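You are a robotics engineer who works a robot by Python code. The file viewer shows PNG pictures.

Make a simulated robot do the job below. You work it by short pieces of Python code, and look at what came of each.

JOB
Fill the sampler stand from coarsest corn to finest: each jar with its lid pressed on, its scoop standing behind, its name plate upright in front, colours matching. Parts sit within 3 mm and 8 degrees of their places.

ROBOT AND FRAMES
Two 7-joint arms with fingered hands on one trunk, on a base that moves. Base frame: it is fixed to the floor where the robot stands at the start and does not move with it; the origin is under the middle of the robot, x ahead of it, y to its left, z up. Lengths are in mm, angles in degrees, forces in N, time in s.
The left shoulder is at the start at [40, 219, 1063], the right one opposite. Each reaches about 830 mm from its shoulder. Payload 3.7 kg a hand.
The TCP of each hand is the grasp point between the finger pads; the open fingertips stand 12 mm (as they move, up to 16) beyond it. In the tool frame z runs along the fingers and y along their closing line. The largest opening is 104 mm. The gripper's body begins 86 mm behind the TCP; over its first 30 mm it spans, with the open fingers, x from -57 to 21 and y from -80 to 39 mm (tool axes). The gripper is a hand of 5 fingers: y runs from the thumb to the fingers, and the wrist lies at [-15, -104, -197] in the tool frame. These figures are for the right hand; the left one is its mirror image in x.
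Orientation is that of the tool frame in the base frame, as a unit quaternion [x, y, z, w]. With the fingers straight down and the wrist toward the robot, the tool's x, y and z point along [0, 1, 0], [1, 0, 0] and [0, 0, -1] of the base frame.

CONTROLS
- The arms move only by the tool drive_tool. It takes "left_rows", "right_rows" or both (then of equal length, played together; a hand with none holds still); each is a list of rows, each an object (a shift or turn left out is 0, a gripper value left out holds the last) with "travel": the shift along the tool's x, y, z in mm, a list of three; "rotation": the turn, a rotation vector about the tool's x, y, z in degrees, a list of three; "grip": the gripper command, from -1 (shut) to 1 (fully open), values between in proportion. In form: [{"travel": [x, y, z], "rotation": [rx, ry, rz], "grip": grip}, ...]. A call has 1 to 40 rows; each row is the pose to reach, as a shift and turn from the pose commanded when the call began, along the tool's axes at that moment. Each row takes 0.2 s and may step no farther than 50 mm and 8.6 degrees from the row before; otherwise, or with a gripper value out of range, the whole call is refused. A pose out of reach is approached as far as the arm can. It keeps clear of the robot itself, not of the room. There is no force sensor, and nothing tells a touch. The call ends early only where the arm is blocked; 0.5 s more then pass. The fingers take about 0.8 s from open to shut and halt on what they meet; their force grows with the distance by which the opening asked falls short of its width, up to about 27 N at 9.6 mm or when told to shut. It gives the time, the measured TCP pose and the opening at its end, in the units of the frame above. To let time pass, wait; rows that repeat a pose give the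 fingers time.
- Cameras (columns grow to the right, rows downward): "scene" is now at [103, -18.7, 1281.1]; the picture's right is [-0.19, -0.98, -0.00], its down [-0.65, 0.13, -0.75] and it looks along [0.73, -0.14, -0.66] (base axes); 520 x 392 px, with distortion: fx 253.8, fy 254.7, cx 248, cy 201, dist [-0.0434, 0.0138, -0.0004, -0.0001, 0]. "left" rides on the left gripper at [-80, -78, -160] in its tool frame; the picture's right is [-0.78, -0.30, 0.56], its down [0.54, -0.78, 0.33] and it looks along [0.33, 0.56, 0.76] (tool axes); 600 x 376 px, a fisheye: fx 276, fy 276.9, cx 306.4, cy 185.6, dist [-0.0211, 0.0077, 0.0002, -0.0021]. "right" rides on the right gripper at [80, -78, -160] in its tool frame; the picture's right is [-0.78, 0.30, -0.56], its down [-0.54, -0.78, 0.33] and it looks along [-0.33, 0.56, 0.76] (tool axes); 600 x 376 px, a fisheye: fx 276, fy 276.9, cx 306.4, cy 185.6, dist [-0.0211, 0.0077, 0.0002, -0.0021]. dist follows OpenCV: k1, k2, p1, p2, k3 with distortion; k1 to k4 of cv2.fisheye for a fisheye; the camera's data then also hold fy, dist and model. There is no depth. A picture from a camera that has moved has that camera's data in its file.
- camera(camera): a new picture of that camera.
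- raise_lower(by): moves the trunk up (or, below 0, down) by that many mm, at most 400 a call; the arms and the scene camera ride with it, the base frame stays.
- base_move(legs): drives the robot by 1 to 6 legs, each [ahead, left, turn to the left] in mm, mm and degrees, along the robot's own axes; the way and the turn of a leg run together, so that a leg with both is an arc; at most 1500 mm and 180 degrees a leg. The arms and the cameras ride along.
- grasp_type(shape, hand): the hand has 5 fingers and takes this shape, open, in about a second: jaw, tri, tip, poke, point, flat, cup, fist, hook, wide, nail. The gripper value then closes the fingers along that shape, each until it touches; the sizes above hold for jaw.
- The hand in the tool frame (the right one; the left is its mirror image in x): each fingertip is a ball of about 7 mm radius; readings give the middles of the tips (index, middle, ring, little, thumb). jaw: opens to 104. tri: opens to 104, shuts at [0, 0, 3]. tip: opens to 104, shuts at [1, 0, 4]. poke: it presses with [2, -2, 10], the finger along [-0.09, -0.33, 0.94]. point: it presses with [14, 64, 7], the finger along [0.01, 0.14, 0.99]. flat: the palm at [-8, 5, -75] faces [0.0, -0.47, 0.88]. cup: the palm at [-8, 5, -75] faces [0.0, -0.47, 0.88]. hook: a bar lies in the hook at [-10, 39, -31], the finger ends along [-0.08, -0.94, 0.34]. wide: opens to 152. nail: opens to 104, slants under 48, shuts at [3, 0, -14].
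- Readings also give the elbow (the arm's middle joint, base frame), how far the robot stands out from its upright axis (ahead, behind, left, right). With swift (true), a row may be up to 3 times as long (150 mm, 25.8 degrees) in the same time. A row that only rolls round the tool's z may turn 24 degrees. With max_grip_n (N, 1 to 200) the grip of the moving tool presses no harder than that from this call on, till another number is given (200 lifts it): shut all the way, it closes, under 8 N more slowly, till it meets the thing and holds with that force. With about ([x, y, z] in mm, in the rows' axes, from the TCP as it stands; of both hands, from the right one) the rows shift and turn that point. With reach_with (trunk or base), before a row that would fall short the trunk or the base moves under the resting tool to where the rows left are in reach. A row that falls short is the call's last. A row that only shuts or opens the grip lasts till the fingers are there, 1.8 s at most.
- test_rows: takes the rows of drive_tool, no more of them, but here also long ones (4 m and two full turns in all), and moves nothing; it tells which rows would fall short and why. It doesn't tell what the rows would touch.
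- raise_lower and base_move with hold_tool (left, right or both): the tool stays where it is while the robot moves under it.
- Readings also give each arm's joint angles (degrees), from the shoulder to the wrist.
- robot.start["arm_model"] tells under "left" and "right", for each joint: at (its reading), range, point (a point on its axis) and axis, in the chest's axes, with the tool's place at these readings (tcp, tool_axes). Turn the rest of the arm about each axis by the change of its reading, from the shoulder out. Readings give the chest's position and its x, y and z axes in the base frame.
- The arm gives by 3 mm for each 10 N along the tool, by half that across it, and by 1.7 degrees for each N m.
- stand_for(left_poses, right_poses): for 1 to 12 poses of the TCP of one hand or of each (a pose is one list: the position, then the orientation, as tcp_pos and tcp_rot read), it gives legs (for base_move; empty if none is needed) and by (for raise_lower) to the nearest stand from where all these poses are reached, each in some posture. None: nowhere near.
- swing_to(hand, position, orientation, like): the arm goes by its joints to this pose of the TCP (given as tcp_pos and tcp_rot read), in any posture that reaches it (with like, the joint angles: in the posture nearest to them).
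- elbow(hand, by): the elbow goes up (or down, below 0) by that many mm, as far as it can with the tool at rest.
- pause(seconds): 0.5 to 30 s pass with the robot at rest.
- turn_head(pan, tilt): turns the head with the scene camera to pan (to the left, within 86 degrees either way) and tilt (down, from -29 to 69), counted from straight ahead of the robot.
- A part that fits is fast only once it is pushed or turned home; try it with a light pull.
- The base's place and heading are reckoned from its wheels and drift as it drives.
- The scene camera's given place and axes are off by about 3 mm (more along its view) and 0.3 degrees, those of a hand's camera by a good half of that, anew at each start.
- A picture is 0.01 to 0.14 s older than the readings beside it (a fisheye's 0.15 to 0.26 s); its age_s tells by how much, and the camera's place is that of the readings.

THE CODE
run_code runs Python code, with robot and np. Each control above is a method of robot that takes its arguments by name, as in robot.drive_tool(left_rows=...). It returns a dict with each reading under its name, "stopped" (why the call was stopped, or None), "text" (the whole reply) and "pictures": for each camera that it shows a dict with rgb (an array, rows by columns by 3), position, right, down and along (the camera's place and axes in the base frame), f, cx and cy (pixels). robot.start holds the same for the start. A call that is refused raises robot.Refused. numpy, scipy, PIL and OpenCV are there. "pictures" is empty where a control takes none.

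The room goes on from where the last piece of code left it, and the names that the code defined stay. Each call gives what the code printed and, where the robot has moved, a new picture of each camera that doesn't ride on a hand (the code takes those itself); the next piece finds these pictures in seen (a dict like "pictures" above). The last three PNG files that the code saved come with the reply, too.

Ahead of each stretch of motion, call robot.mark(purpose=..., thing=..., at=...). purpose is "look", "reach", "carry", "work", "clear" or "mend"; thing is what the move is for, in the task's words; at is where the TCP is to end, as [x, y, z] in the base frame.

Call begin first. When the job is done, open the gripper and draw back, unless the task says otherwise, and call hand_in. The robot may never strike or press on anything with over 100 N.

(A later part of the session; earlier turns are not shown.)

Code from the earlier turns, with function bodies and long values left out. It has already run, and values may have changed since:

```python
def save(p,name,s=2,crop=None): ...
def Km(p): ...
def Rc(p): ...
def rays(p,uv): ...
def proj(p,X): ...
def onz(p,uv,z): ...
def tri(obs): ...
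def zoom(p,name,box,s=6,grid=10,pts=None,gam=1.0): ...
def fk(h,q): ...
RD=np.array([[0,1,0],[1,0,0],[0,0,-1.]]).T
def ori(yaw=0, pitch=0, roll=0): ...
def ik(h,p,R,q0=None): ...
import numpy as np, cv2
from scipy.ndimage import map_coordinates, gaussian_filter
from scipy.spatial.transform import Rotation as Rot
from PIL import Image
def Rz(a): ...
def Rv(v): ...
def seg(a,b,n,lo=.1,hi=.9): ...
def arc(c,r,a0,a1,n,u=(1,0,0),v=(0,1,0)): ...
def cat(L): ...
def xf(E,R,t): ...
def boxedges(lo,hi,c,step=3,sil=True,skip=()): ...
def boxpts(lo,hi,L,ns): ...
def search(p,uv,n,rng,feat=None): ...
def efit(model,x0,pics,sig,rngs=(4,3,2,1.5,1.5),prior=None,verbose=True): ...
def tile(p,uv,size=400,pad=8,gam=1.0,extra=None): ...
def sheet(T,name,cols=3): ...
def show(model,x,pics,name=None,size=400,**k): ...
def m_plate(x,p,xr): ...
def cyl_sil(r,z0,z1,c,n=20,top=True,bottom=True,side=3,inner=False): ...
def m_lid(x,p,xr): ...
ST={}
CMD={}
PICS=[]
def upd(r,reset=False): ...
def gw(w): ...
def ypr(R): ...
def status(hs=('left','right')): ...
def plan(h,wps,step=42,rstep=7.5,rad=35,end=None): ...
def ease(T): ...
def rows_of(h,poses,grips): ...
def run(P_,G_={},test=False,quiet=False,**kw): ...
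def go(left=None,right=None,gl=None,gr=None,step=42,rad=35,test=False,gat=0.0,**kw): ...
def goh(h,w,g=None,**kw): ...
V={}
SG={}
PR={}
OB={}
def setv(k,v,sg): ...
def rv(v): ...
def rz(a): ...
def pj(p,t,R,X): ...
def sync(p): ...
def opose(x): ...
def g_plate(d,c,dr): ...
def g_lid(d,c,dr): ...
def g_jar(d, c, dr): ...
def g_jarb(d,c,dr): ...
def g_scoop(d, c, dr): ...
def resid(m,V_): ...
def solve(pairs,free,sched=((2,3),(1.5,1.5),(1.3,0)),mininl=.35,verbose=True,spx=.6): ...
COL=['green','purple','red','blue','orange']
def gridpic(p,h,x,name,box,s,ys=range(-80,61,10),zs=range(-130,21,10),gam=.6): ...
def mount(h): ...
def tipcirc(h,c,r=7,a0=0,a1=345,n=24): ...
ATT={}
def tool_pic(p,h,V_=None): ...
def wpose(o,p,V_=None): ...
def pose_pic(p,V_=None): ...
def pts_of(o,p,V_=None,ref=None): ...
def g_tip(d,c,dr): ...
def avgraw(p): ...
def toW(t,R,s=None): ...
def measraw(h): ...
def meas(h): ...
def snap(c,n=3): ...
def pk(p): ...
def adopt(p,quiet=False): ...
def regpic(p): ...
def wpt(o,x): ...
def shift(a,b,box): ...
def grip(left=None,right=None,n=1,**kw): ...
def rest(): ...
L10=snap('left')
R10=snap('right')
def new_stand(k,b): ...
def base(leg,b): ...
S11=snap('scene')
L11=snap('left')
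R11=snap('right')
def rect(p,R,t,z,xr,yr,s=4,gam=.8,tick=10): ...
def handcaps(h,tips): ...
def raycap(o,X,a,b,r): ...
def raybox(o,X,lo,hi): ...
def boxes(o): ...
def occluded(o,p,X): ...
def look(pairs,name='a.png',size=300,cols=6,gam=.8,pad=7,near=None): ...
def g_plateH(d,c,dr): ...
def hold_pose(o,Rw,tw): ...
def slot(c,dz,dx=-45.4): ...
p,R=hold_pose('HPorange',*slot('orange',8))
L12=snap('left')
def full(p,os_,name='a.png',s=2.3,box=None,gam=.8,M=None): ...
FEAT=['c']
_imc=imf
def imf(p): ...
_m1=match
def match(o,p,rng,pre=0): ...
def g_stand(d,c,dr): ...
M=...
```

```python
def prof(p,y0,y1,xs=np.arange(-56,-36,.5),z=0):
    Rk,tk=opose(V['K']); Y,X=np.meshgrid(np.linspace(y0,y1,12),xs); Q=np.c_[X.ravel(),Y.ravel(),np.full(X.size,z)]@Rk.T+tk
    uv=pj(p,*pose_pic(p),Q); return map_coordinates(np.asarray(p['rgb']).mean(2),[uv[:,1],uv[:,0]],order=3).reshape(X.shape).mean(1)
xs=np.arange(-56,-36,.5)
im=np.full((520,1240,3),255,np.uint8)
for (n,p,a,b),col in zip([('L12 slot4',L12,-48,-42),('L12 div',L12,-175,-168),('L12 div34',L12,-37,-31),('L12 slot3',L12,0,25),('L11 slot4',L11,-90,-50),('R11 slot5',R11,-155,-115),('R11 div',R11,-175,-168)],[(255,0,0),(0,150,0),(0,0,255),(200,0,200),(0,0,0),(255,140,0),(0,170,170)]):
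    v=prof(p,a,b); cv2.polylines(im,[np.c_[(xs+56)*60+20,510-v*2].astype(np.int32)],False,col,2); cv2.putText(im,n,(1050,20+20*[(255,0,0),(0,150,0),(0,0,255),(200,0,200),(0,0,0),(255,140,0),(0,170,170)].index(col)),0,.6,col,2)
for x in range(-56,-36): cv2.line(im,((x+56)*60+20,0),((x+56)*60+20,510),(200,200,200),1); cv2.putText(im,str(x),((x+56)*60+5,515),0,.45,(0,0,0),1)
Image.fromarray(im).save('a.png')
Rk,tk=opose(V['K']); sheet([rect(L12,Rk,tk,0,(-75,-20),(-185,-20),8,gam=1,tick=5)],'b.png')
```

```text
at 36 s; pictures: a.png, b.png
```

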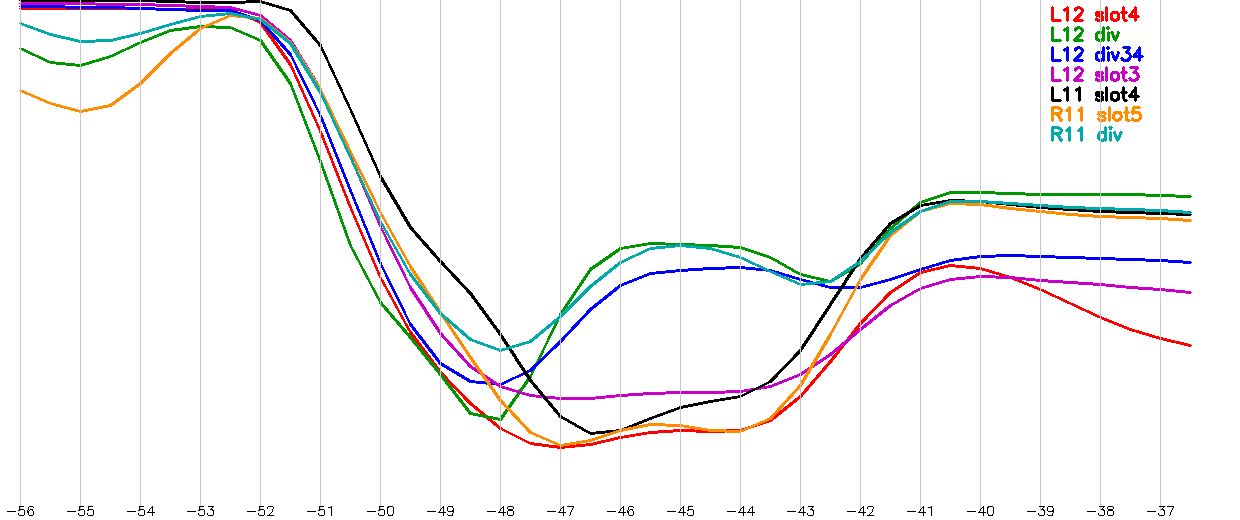

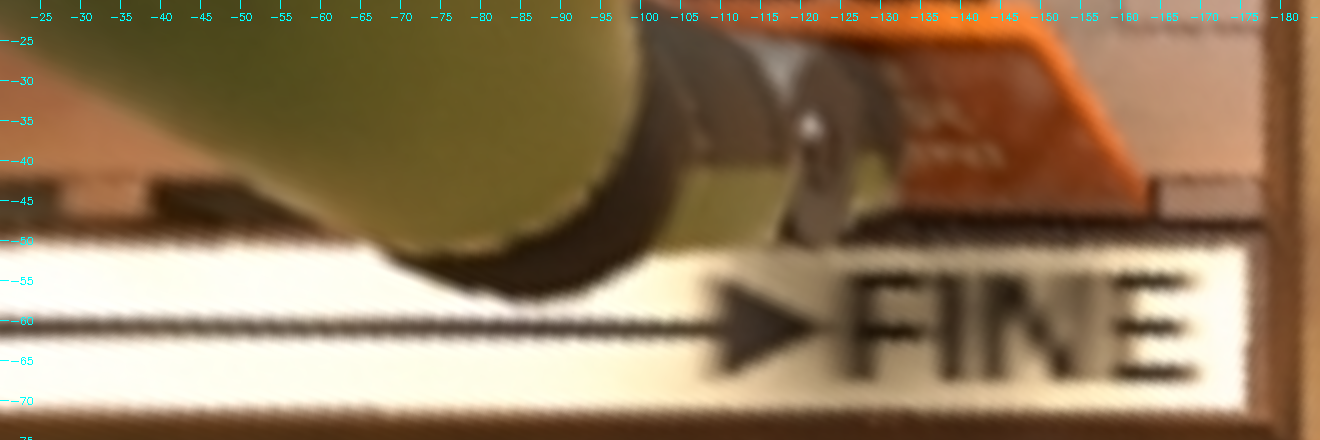

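```python
V['d_stand'][8]=-47.7
def slot(c,dz,dx=-45.05):
    Rk,tk=opose(V['K']); y=(2-COL.index(c))*V['d_stand'][0]; return Rk,tk+Rk@[dx,y,V['d_plate'][1]+dz]
def inK(o,p,x=(0,0,0)):
    Rk,tk=opose(V['K']); R,t=wpose(o,p); return Rk.T@(t+R@np.array(x,float)-tk),np.degrees(Rot.from_matrix(Rk.T@R).as_rotvec())
M=solve([('HPorange',L12)],['HPorange'],sched=((2,0),(1.3,0)),mininl=0); adopt(L12)
print('bottom in stand frame',*inK('HPorange',L12,(0,0,-37.6)))
def line(h,pa,pb,Ra,Rb,n):
    return [(pa+(pb-pa)*u,Rot.from_rotvec(Rot.from_matrix(Rb@Ra.T).as_rotvec()*u).as_matrix()@Ra) for u in np.arange(1,n+1)/n]
p1,R1=hold_pose('HPorange',*slot('orange',3)); p2,R2=hold_pose('HPorange',*slot('orange',-12))
print(p1,ypr(R1))
robot.mark(purpose='carry',thing='orange name plate',at=p2.tolist())
run({'left':[(p1,R1)]+line('left',p1,p2,R1,R2,4)}); rest()
L13=snap('left'); L13['objs']=['HPorange']
M=solve([('K',L13)],[pk(L13)],sched=((2,3),(1.3,0)),verbose=2,mininl=0); print(tool_pic(L13,'left')[0]-p2)
full(L13,['K','HPorange'],box=(270,170,410,300),s=7)
```

```text
HPorange [-0.2   3.97  3.57 -0.11  6.18 -1.25] sd [0.5 0.4 0.9 0.6 0.3 0.7]
  inl [('HPorange', 26, 0.56)]
left true tcp [527.7 279.3 891.6] ypr [-2.   3.8 -0.4] vs cmd [-0.2  0.5  0. ] [ 0.  0. -0.]
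bottom in stand frame [ -48.   -137.92    7.17] [-0.54  2.47 -0.93]
[529.32 280.61 887.41] [-1.11  6.27  0.09]
left tcp [531.5 279.7 879.2] ypr [-1.   6.8 -0.1] err [ 2.2 -0.9  6.8] [-0.2 -0.5  0.1] w 1.1 q [78, -1, -92, 90, 34, -91, 94] t 37.3
  p27 [-0.24  0.06  0.13 -0.    0.04  0.02] sd [0.5 0.5 0.4 0.1 0.1 0.1]
  inl [('K', 27, 0.14)]
[ 1.28 -0.24  7.43]
at 38 s; pictures: scene, a.png
```

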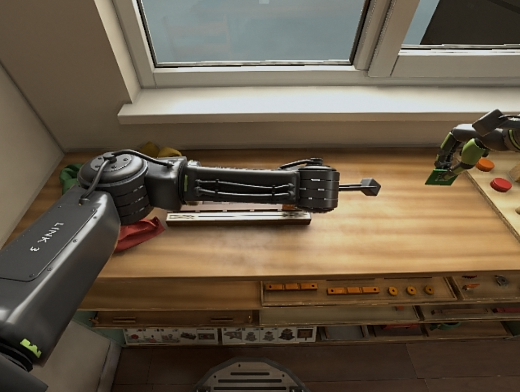

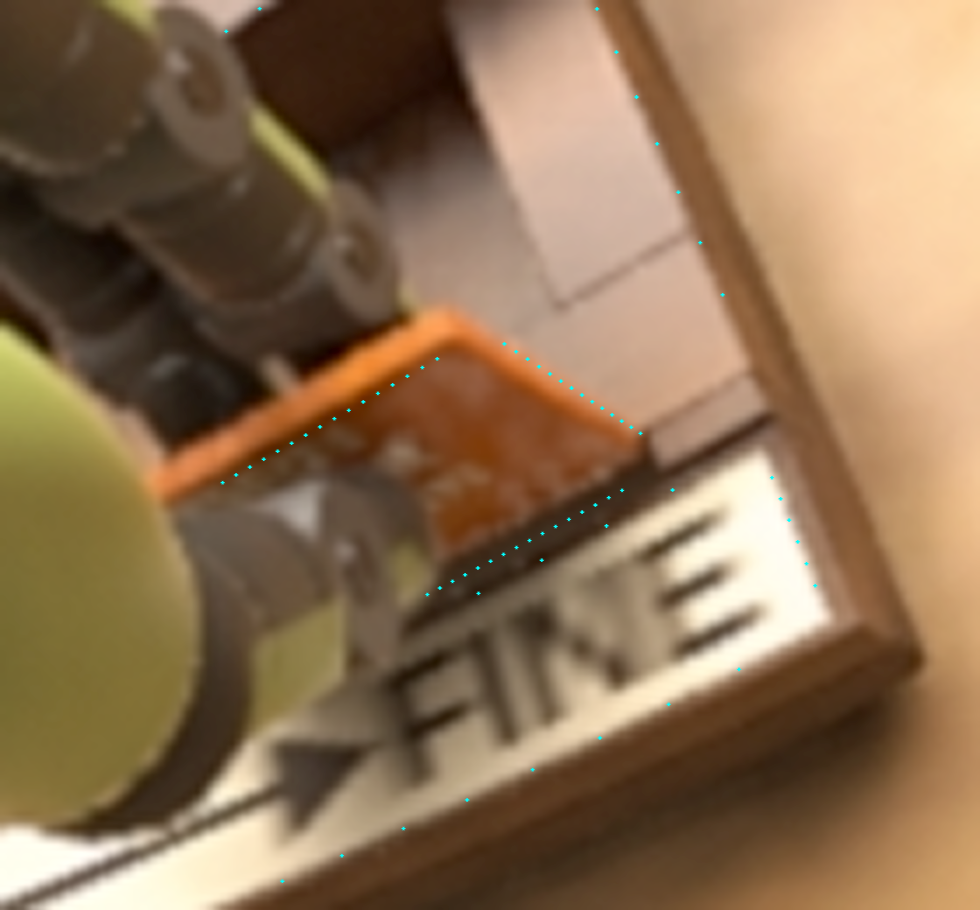

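```python
print(ST['left_fingertips'])
old=V['HPorange'].copy()
setv('HPorange',[-.5,4,10,0,6,-1],[.7,2,4,2,8,1.5])
M=solve([('HPorange',L13)],['HPorange'],sched=((3,0),(2,0),(1.3,0)),mininl=0)
print('bottom in stand frame',*inK('HPorange',L13,(0,0,-37.6)))
Rk,tk=opose(V['K']); sheet([rect(p,Rk,tk,0,(-60,-20),(-185,-100),12,gam=.8,tick=5) for p in (L12,L13)],'b.png',1)
full(L13,['K','HPorange'],box=(270,170,410,300),s=7)
S13=snap('scene'); zoom(S13,'c.png',(265,190,325,235),14,gam=.7)
```

```text
[[-9.0, 5.1, 3.8], [9.2, 5.5, 4.1], [25.3, -4.3, -64.3], [36.9, -5.2, -71.4], [0.0, -7.6, 1.5]]
  HPorange [-0.64  3.68  6.65  1.65  3.25 -1.72] sd [0.6 0.5 1.3 0.8 0.4 0.8]
  inl [('HPorange', 27, 0.46)]
bottom in stand frame [ -42.38 -135.69   -1.5 ] [ 1.63 -3.33 -0.34]
at 38 s; pictures: b.png, a.png, c.png
```

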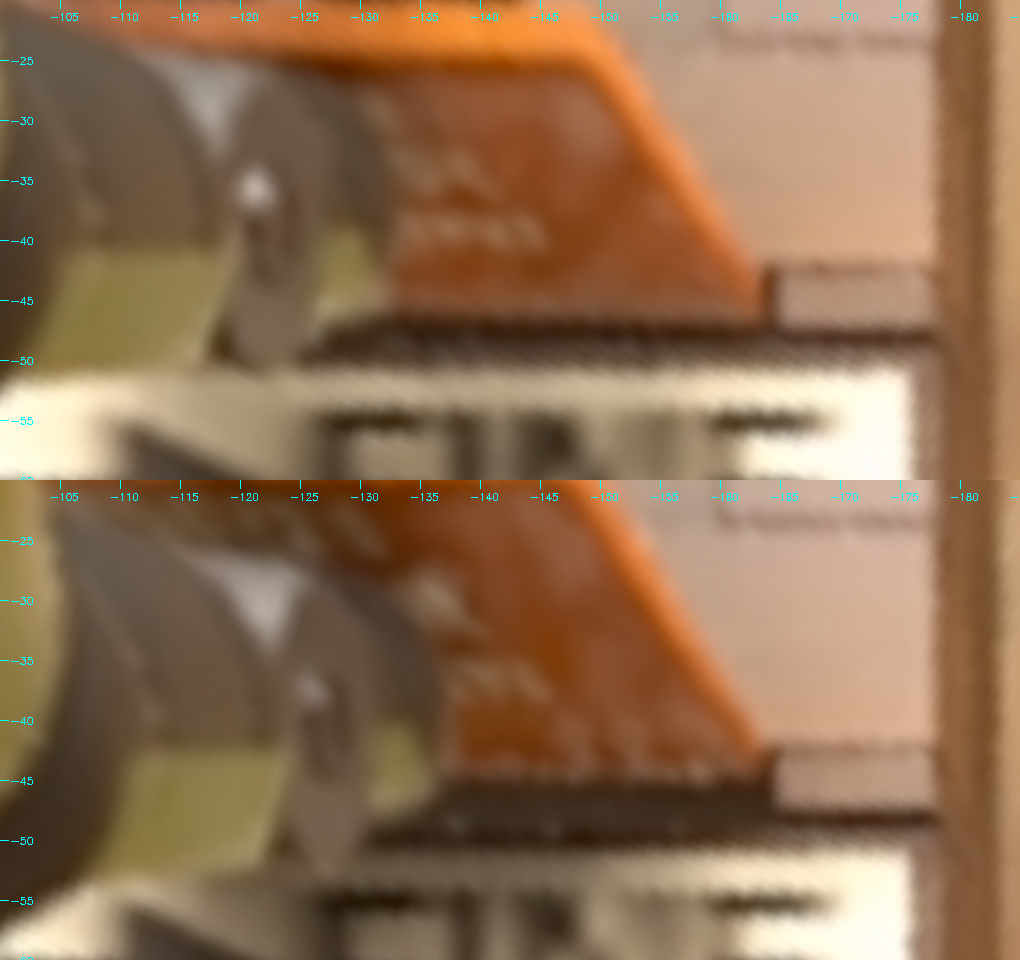

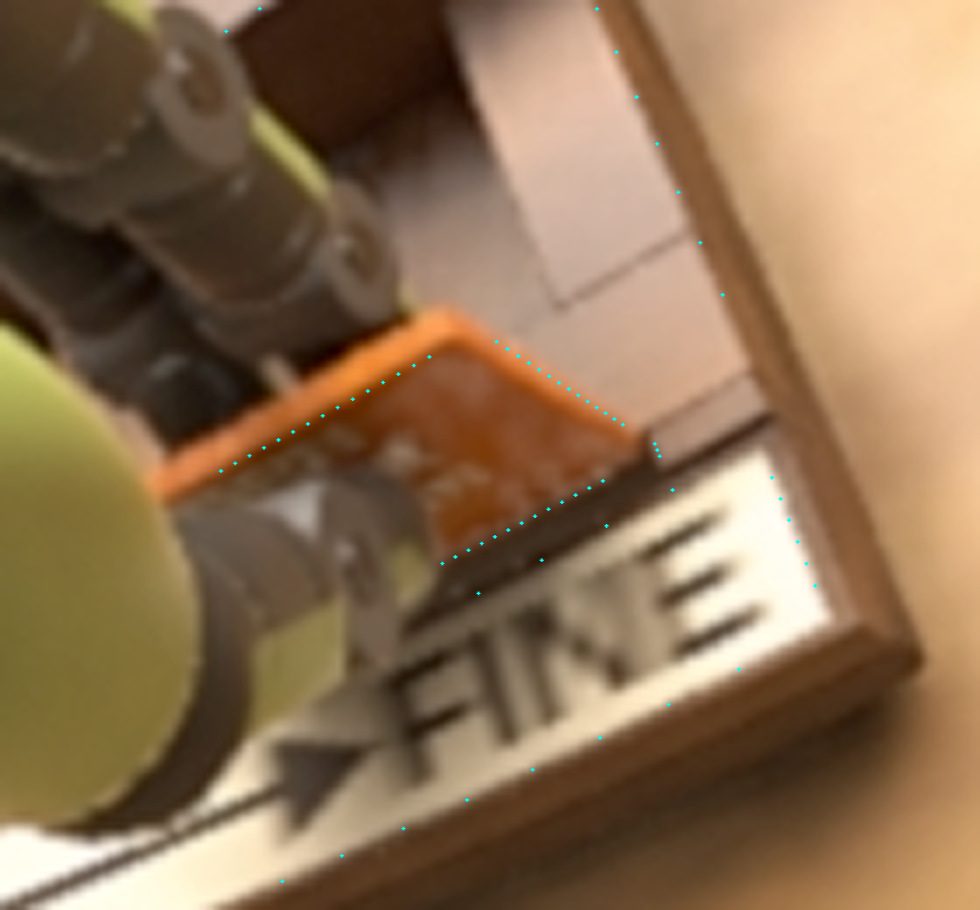

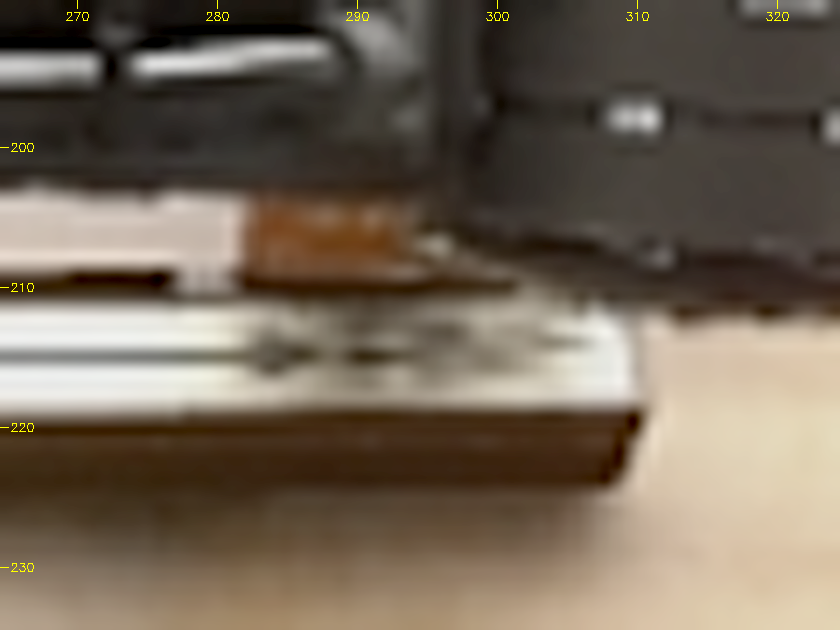

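```python
setv('HPorange',[-.3,4,10.3,0,3,-1],[.7,2,3,2,8,1.5])
M=solve([('HPorange',L13)],['HPorange'],sched=((1.6,0),(1.3,0)),mininl=0)
print('bottom in stand frame',*inK('HPorange',L13,(0,0,-37.6)))
p,R=CMD['left']; Rk,tk=opose(V['K'])
robot.mark(purpose='mend',thing='orange name plate',at=(p+[-1,0,9.5]).tolist())
run({'left':[(p+[0,0,7],R),(p+Rk@[-1,0,9.5],R)]}); rest()
L14=snap('left'); L14['objs']=['HPorange']
M=solve([('K',L14),('HPorange',L14)],[pk(L14),'HPorange'],sched=((2,3),(1.5,0),(1.3,0)),verbose=2,mininl=0); adopt(L14)
print('bottom in stand frame',*inK('HPorange',L14,(0,0,-37.6)))
sheet([rect(p,Rk,tk,0,(-60,-20),(-185,-100),12,gam=.8,tick=5) for p in (L14,)],'b.png',1)
full(L14,['K','HPorange'],box=(270,170,410,300),s=7)
```

```text
HPorange [-0.2   3.72 10.8   1.14  4.31 -1.39] sd [0.7 0.6 2.6 1.2 1.9 1.2]
  inl [('HPorange', 27, 0.24)]
bottom in stand frame [ -43.11 -136.      2.63] [ 1.09 -2.29 -0.04]
left tcp [529.2 280.8 883.1] ypr [-1.   6.2  0.1] err [0.9 0.1 1.2] [0.  0.  0.1] w 1.1 q [78, -1, -92, 91, 35, -92, 94] t 38.6
  p29 [ 0.26  0.16  0.76 -0.02  0.05  0.01] sd [0.5 0.5 0.4 0.1 0.1 0.1]
  HPorange [-0.12  3.28 12.46 -1.42  8.35 -1.72] sd [0.6 0.5 1.2 0.7 0.4 0.8]
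  inl [('K', 29, 0.14), ('HPorange', 29, 0.49)]
left true tcp [529.7 280.7 883.2] ypr [-1.   6.4  0.1] vs cmd [1.4 0.1 1.3] [ 0.  -0.1  0.1]
bottom in stand frame [ -46.93 -137.73    7.68] [-1.33  2.03 -0.43]
at 39 s; pictures: scene, b.png, a.png
```

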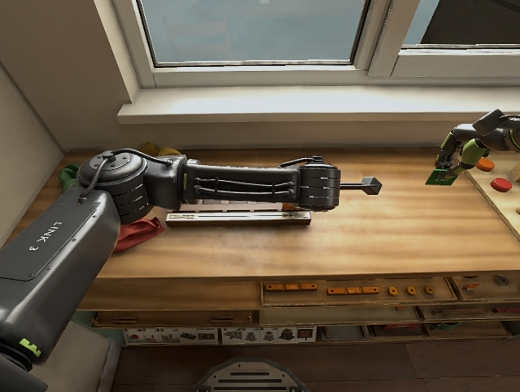

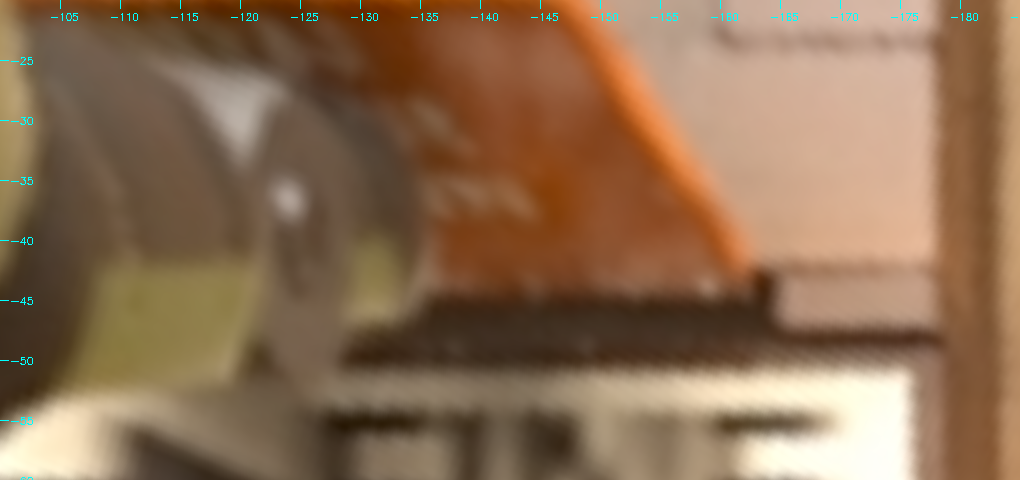

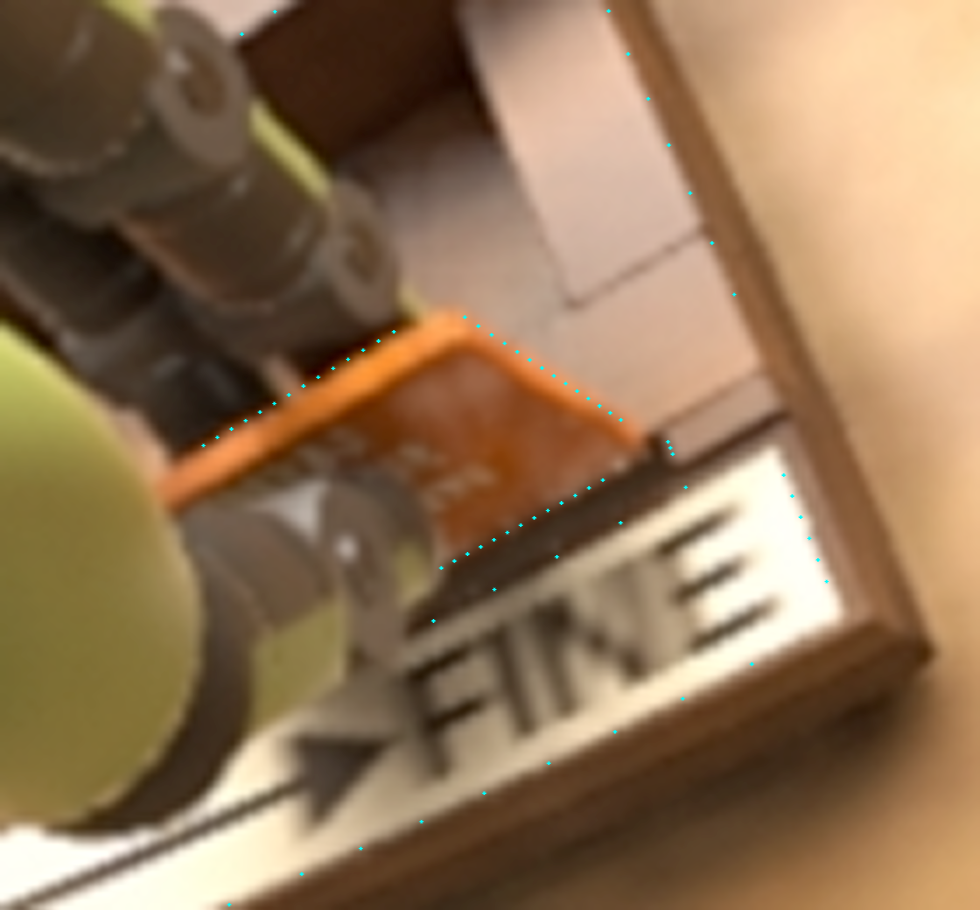

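```python
XC={'left':-.5,'right':-.5}
def fit_hp(o,pics,first=(2,0),verbose=True):
    h=ATT[o]
    for it in range(3):
        x=V[o]; PR[o][0]=XC[h]+(x[2]+3)*np.tan(np.radians(x[4])); SG[o][0]=.15
        solve([(o,p) for p in pics],[o],sched=((first if it==0 else (1.4,0)),(1.3,0)),mininl=0,verbose=0)
    if verbose: print(o,V[o].round(1))
setv('HPorange',[1.3,4,9,0,7,-1],[.7,2,3,1.2,8,1.2])
fit_hp('HPorange',[L14]); print('bottom in stand frame',*inK('HPorange',L14,(0,0,-37.6)))
keep=V['HPorange'].copy()
V['HPorange']=np.array([1.3,4,9,0,7,-1.]); fit_hp('HPorange',[L13]); print('at contact',*inK('HPorange',L13,(0,0,-37.6)))
V['HPorange']=np.array([0,4,3,0,6,-1.]); fit_hp('HPorange',[L12]); print('before',*inK('HPorange',L12,(0,0,-37.6)))
V['HPorange']=keep
```

```text
HPorange [ 1.5  4.2  9.5 -1.2  9.1 -1.7]
bottom in stand frame [ -45.54 -136.67    4.94] [-1.17  2.81 -0.43]
HPorange [ 1.8  4.3 10.4 -0.9  9.7 -2.1]
at contact [ -44.63 -136.78    2.52] [-1.12  3.03 -0.86]
HPorange [ 0.2  4.   3.2 -0.3  6.4 -1.9]
before [ -47.76 -137.95    6.82] [-0.73  2.69 -1.55]
at 39 s; pictures: none, as the robot has not moved
```

```python
p,R=CMD['left']
robot.mark(purpose='carry',thing='orange name plate',at=(p+[0,0,-16]).tolist())
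run({'left':[(p+Rk@[0,.5,-3],R),(p+Rk@[0,.5,-5.5],R),(p+Rk@[0,.5,-7.5],R)]}); rest()
L15=snap('left'); L15['objs']=['HPorange']
M=solve([('K',L15)],[pk(L15)],sched=((2,3),(1.5,0),(1.3,0)),verbose=0,mininl=0); adopt(L15)
sheet([rect(p,Rk,tk,0,(-60,-20),(-185,-100),12,gam=.8,tick=5) for p in (L15,)],'b.png',1)
full(L15,['K','HPorange'],box=(270,170,410,300),s=7)
```

```text
left tcp [530.1 281.4 880. ] ypr [-1.   6.6  0.1] err [0.4 0.2 4.3] [-0.1 -0.3  0. ] w 1.2 q [78, -2, -92, 90, 34, -92, 94] t 40.0
left true tcp [529.9 280.7 879.9] ypr [-1.   6.6  0. ] vs cmd [ 0.2 -0.6  4.2] [-0.1 -0.2 -0. ]
at 40 s; pictures: scene, b.png, a.png
```

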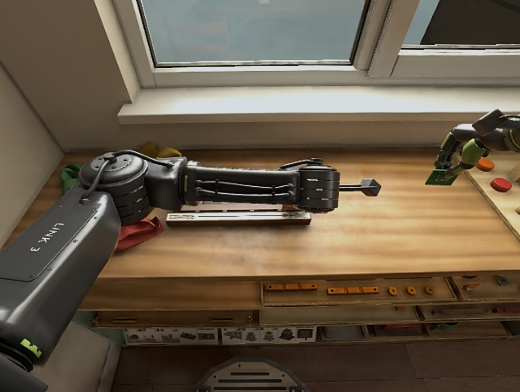

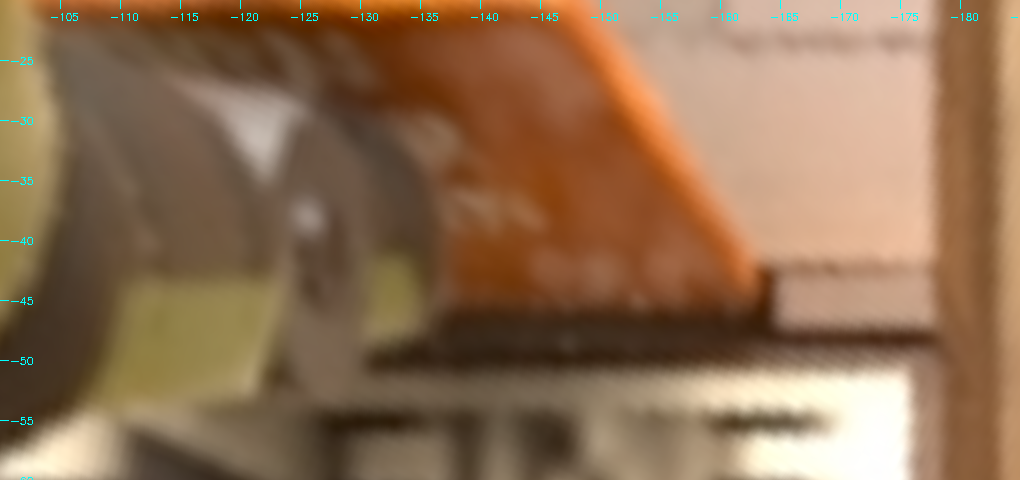

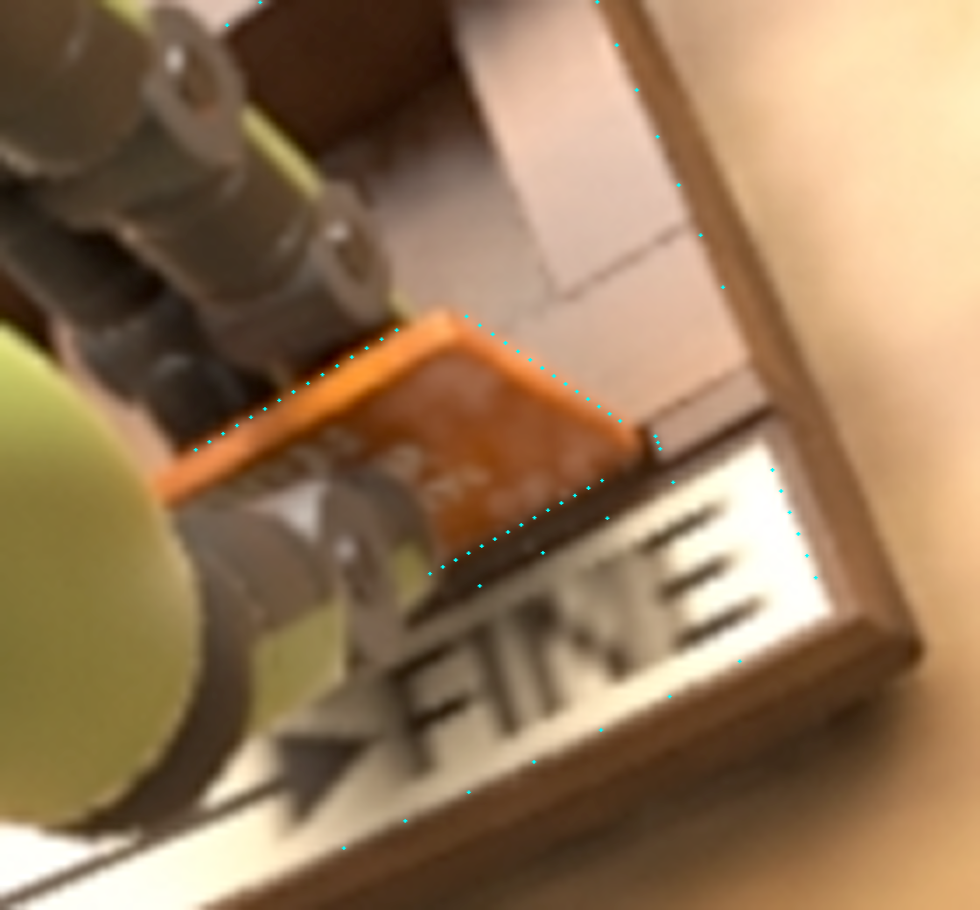

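```python
CMD['left']=L15['cmd']['left']; p,R=CMD['left']
robot.mark(purpose='mend',thing='orange name plate',at=(p+[-1.2,0,-2]).tolist())
a=Rk@[-1.2,0,0]
run({'left':[(p+[0,0,6],R),(p+a+[0,0,6],R),(p+a+[0,0,3],R),(p+a+[0,0,0],R)]}); rest()
L16=snap('left'); L16['objs']=['HPorange']
M=solve([('K',L16)],[pk(L16)],sched=((2,3),(1.5,0),(1.3,0)),verbose=0,mininl=0); print(tool_pic(L16,'left')[0]-CMD['left'][0],tool_pic(L16,'left')[0])
sheet([rect(p,Rk,tk,0,(-60,-20),(-185,-100),12,gam=.8,tick=5) for p in (L16,)],'b.png',1)
```

```text
left tcp [527.3 280.7 877.7] ypr [-1.   6.6  0.1] err [-1.2 -0.6  2. ] [ 0.  -0.2  0. ] w 1.3 q [78, -1, -92, 91, 34, -92, 94] t 41.6
[-0.22 -0.02  2.31] [528.3  281.27 878.03]
at 42 s; pictures: scene, b.png
```

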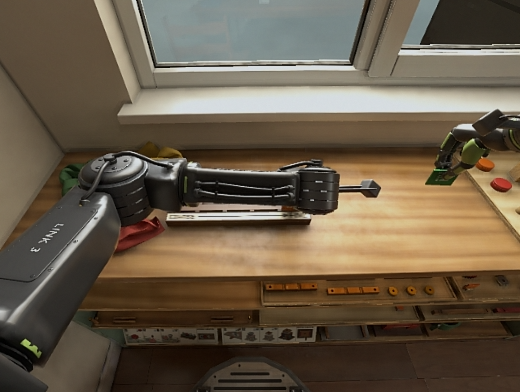

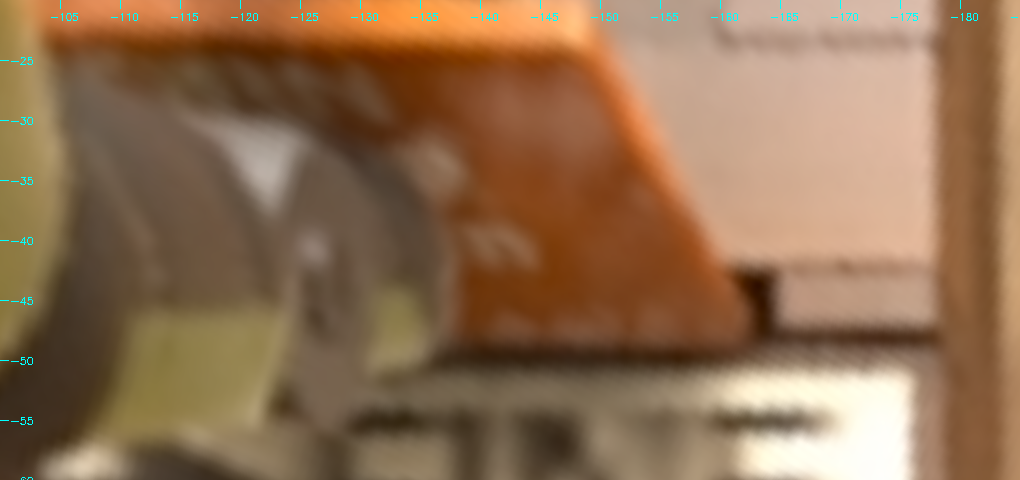

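```python
p,R=CMD['left']
robot.mark(purpose='carry',thing='orange name plate',at=(p+[0,0,-10]).tolist())
run({'left':[(p+[0,0,-2.5],R),(p+[0,0,-5],R)]}); rest()
L17=snap('left'); L17['objs']=['HPorange']
M=solve([('K',L17)],[pk(L17)],sched=((2,3),(1.5,0),(1.3,0)),verbose=0,mininl=0); print(tool_pic(L17,'left')[0]-CMD['left'][0],tool_pic(L17,'left')[0])
sheet([rect(p,Rk,tk,0,(-60,-20),(-185,-100),12,gam=.8,tick=5) for p in (L17,)],'b.png',1)
sheet([full(p,[],None,box=(310,200,380,265),s=6) for p in (L15,L16,L17)],'a.png')
```

```text
left tcp [528.5 280.4 876.6] ypr [-1.   6.7 -0. ] err [-0.  -0.9  5.9] [-0.1 -0.3  0. ] w 1.6 q [77, -1, -92, 91, 34, -92, 94] t 42.8
[-0.26 -0.38  5.46] [528.25 280.9  876.17]
at 43 s; pictures: scene, b.png, a.png
```

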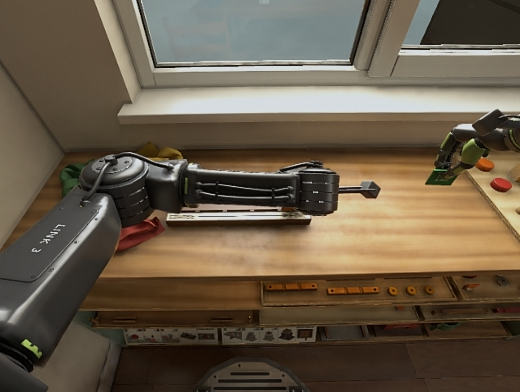

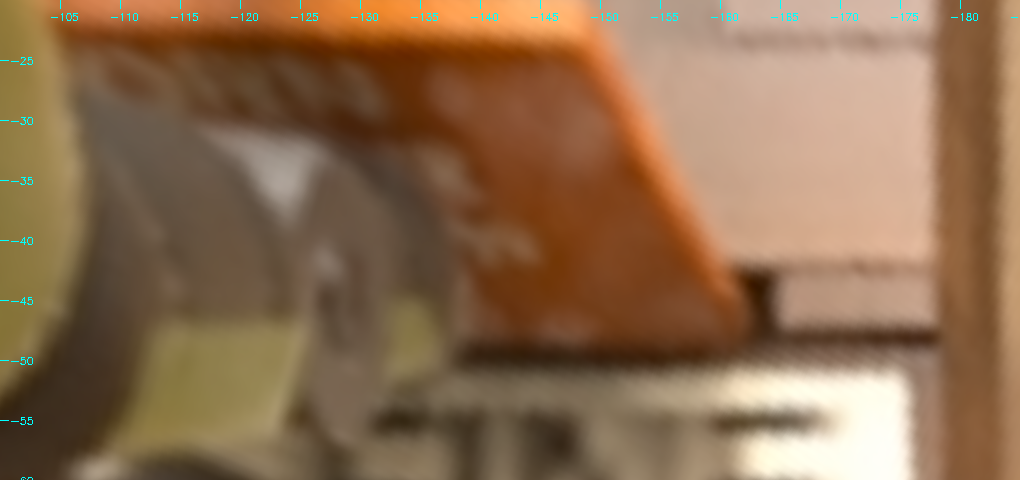

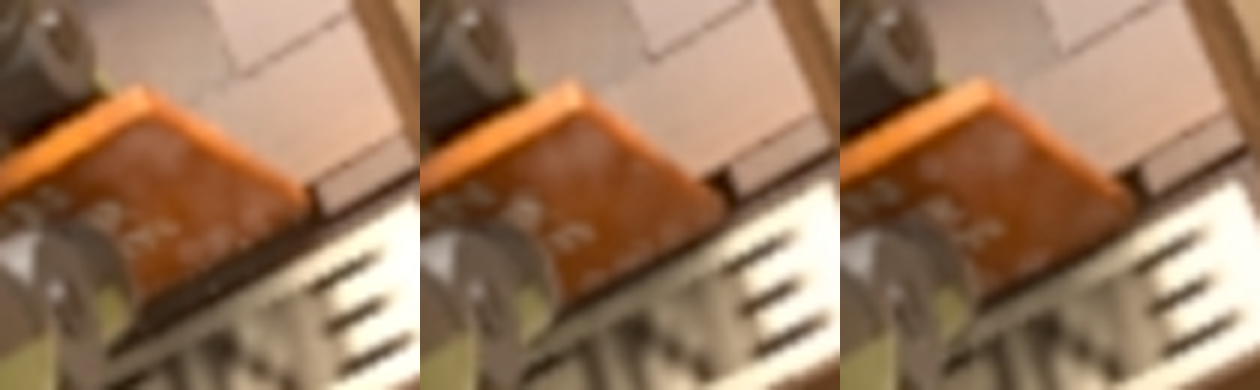

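```python
p,R=CMD['left']; a=Rk@[1.2,-1.2,0]
robot.mark(purpose='mend',thing='orange name plate',at=(p+a+[0,0,7]).tolist())
run({'left':[(p+[0,0,8],R),(p+a+[0,0,9],R),(p+a+[0,0,7],R)]}); rest()
L18=snap('left'); L18['objs']=['HPorange']
M=solve([('K',L18)],[pk(L18)],sched=((2,3),(1.5,0),(1.3,0)),verbose=0,mininl=0); print(tool_pic(L18,'left')[0]-CMD['left'][0],tool_pic(L18,'left')[0])
def pedge(p,c,side):
    """deck-plane projection of the held plate's bottom front edge and its near end"""
    Rk,tk=opose(V['K']); y0=(2-COL.index(c))*V['d_stand'][0]; f=gaussian_filter(np.asarray(p['rgb'],float),(.3,.3,0))
    def samp(X,Y):
        uv=pj(p,*pose_pic(p),np.c_[X.ravel(),Y.ravel(),np.zeros(X.size)]@Rk.T+tk)
        return np.stack([map_coordinates(f[...,k],[uv[:,1],uv[:,0]],order=3).reshape(X.shape) for k in range(3)],-1)
    xs=np.arange(-50,-38,.1); out=[]
    for ya,yb in((4,10),(10,16),(16,22)):
        Y,X=np.meshgrid(y0+side*np.linspace(ya,yb,8),xs); v=samp(X,Y).mean(1); v=v-v.mean(1,keepdims=True); u=v[-15]/np.linalg.norm(v[-15]); g=np.gradient(gaussian_filter(v@u,3)); out.append(xs[g.argmax()])
    return np.round(out,1)
for q in (L12,L13,L14,L15,L16,L17,L18): print(q['id'],pedge(q,'orange',-1))
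sheet([rect(p,Rk,tk,0,(-60,-20),(-185,-100),12,gam=.8,tick=5) for p in (L18,)],'b.png',1)
```

```text
left tcp [528.3 280.6 879.1] ypr [-1.   6.5  0.2] err [-1.4  0.6  1.4] [ 0.1 -0.1  0. ] w 1.2 q [78, -2, -92, 90, 34, -92, 94] t 44.2
[-0.55  0.04  0.15] [529.11 280.07 877.87]
26 [-46.2 -46.5 -46.6]
27 [-44.3 -44.7 -44.7]
29 [-44.3 -44.3 -44.4]
30 [-45.4 -45.6 -45.6]
31 [-48.4 -48.5 -48.7]
32 [-48.4 -48.6 -48.7]
33 [-47.4 -47.5 -47.6]
at 45 s; pictures: scene, b.png
```

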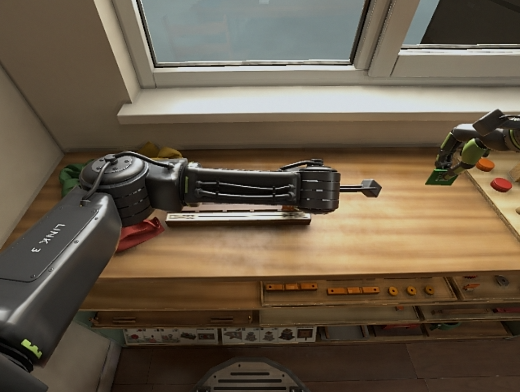

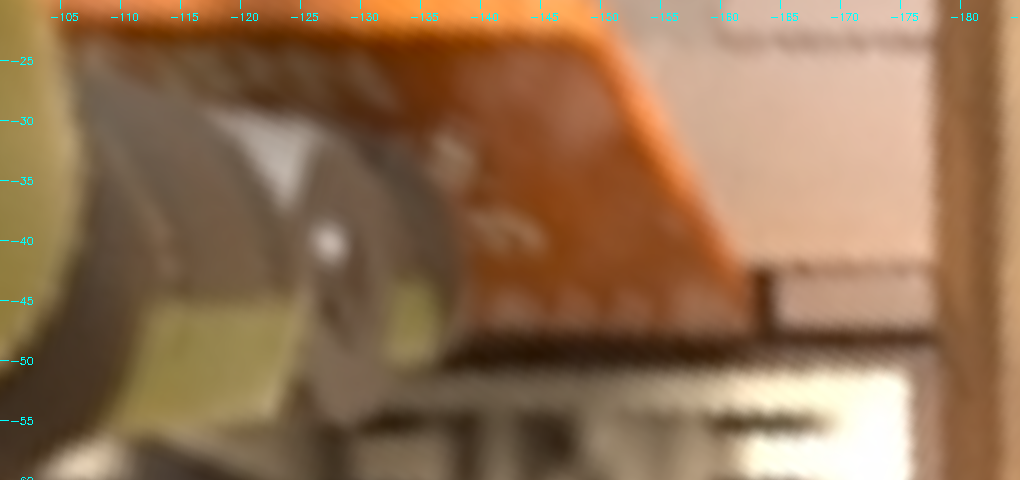

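```python
p,R=CMD['left']; a=Rk@[.95,-.5,0]; R2=rz(1.0)@R
robot.mark(purpose='carry',thing='orange name plate',at=(p+a+[0,0,-6]).tolist())
run({'left':[(p+a,R2),(p+a+[0,0,-1.5],R2),(p+a+[0,0,-3.5],R2),(p+a+[0,0,-5.5],R2)]}); rest()
L19=snap('left'); L19['objs']=['HPorange']
M=solve([('K',L19)],[pk(L19)],sched=((2,3),(1.5,0),(1.3,0)),verbose=0,mininl=0); print(tool_pic(L19,'left')[0]-CMD['left'][0],tool_pic(L19,'left')[0],pedge(L19,'orange',-1))
sheet([rect(p,Rk,tk,0,(-60,-15),(-185,-100),12,gam=.8,tick=5) for p in (L19,)],'b.png',1)
```

```text
left tcp [529. 279. 871.] ypr [-0.   6.3  0.2] err [-1.6 -0.5 -1.2] [0.1 0.1 0. ] w 1.1 q [77, -2, -92, 89, 34, -92, 95] t 45.8
[-1.35  0.08 -0.16] [529.24 279.58 872.06] [-40.7 -48.9 -48.9]
at 46 s; pictures: scene, b.png
```

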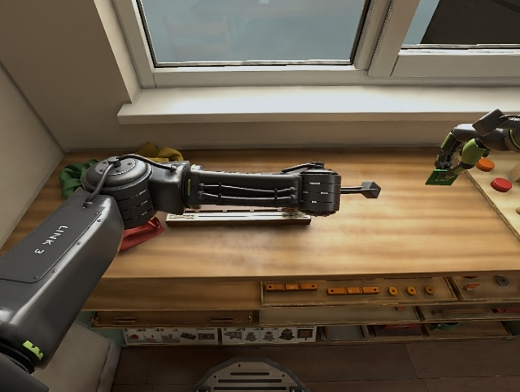

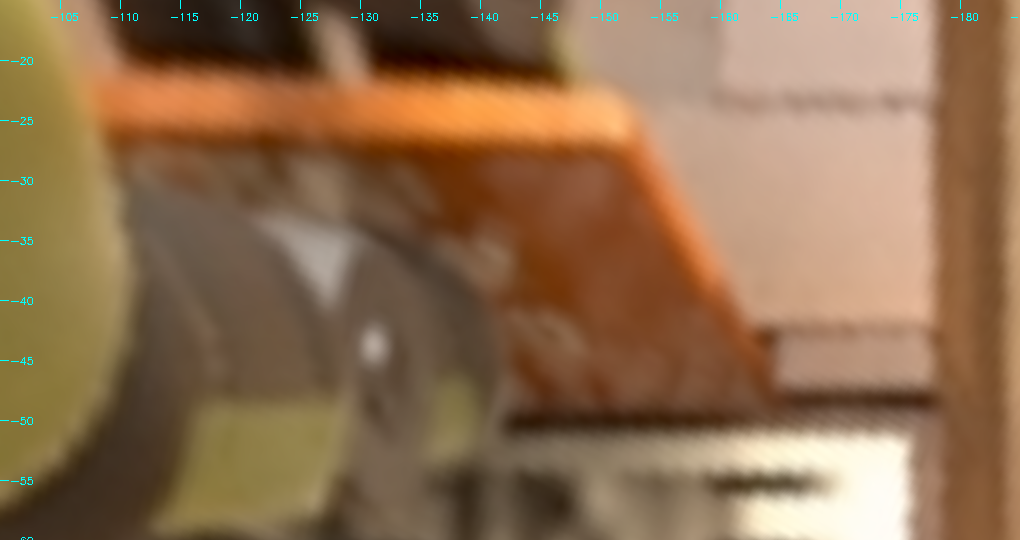

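```python
p,R=CMD['left']
run({'left':[(p+[0,0,-4],R),(p+[0,0,-7.5],R)]}); rest()
L20=snap('left'); L20['objs']=['HPorange']
M=solve([('K',L20)],[pk(L20)],sched=((2,3),(1.5,0),(1.3,0)),verbose=0,mininl=0); print(tool_pic(L20,'left')[0]-CMD['left'][0],tool_pic(L20,'left')[0])
sheet([full(p,[],None,box=(310,200,380,265),s=6) for p in (L18,L19,L20)],'a.png')
```

```text
left tcp [529.6 279.4 865.5] ypr [-0.   6.3  0.2] err [-1.  -0.1  0.8] [0.1 0.1 0. ] w 1.1 q [76, -2, -92, 89, 33, -92, 95] t 47.0
[-0.99  0.32  0.56] [529.61 279.81 865.28]
at 47 s; pictures: scene, a.png
```

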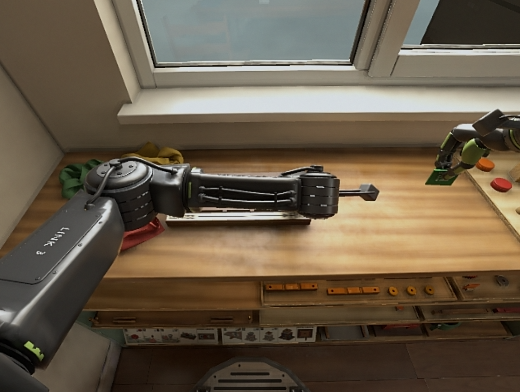

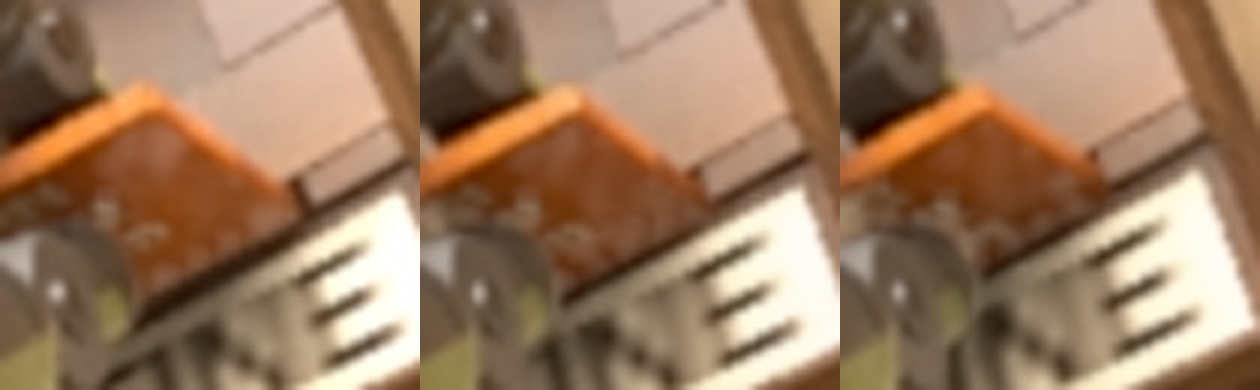

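```python
def fkw(h,q):
    c=np.array(ST['chest position']); A=np.array(ST['chest axes']).T; p,R,pts=fk(h,q); return c+A@p,(pts@A.T+c)
def elbow_at(h,p,R):
    c=np.array(ST['chest position']); A=np.array(ST['chest axes']).T
    q,e=ik(h,A.T@(np.array(p)-c),A.T@R,ST[h+'_joint angles']); return q.round(0),round(e,1),fkw(h,q)[1][3].round(0)
print(elbow_at('left',[640,735,1010],ori(-2)),elbow_at('left',[660,735,1010],ori(-2)),elbow_at('right',[540,553,890],ori(-2,8)))
p,R=CMD['left']
robot.mark(purpose='clear',thing='orange name plate',at=(p+[0,30,75]).tolist())
grip(left=gw(16))
go(left=[(p+[0,0,35],R),(p+[5,45,80],ori(-2))],step=35,rad=15); rest()
L21=snap('left'); L21['objs']=['Korange']
OB['Korange']=(g_plateH,'d_plateH'); Rk,t_=slot('orange',-12); setv('Korange',np.r_[t_,0,2,V['K'][5]],[2,2,3,.5,5,1.5]); setv('d_plateH',[55,37.6,3.3],[2,0,.7])
def g_plateK(d,c,dr):
    def g(d): return [-d[2]/2,-d[0]/2,-24],[d[2]/2,d[0]/2,0]
    lo,hi=g(dr); L=[l for l in boxedges(lo,hi,c) if l[0]==2 or l[4]==1]; lo,hi=g(d); return boxpts(lo,hi,L,(0,22,12))
OB['Oorange']=(g_plateK,'d_plateH'); V['Oorange']=V.pop('Korange');PR['Oorange']=PR.pop('Korange');SG['Oorange']=SG.pop('Korange'); L21['objs']=[]
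solve([('K',L21)],[pk(L21)],sched=((2,3),(1.5,0),(1.3,0)),verbose=2,mininl=0)
solve([('Oorange',L21)],['Oorange','d_plateH'],sched=((3,0),(2,0),(1.3,0)),mininl=0); print(inK('Oorange',L21))
full(L21,['Oorange'],box=(300,150,450,290),s=7)
```

```text
(array([ 88.,  61., -76.,  92.,  70., -71.,  33.]), np.float64(0.0), array([ 288.,  896., 1143.])) (array([ 88.,  58., -75.,  87.,  70., -71.,  30.]), np.float64(0.0), array([ 302.,  885., 1142.])) (array([ 82.,  -9., -95.,  84.,  38., -88.,  95.]), np.float64(0.0), array([ 391.,  251., 1098.]))
left tcp [529.6 278.3 865.4] ypr [-0.   6.2  0.2] err [-1.  -1.2  0.7] [0.1 0.1 0. ] w 18.0 q [76, -2, -93, 89, 33, -92, 95] t 48.8
  tips left [[-8.9, 15.2, 4.3], [8.3, 15.0, 3.9], [0.0, -16.1, 3.4]]
left tcp [534.  324.2 943.6] ypr [-2.1 -0.1 -0.1] err [-1.6 -0.3 -1.1] [-0.1  0.1 -0.1] w 18.1 q [82, 6, -82, 96, 46, -96, 85] t 50.1
  p36 [-0.13 -0.3   0.31 -0.02 -0.02 -0.03] sd [0.6 0.5 0.4 0.1 0.1 0.1]
  inl [('K', 36, 0.28)]
  Oorange [529.62 284.23 876.36   0.03   3.04  -2.63] sd [0.9 0.5 2.5 0.5 2.8 0.5]
  d_plateH [54.93 37.6   3.33] sd [0.9 0.  0.7]
  inl [('Oorange', 36, 0.8)]
(array([ -44.25, -136.58,   26.02]), array([-0.07,  3.14, -0.27]))
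at 51 s; pictures: scene, a.png
```

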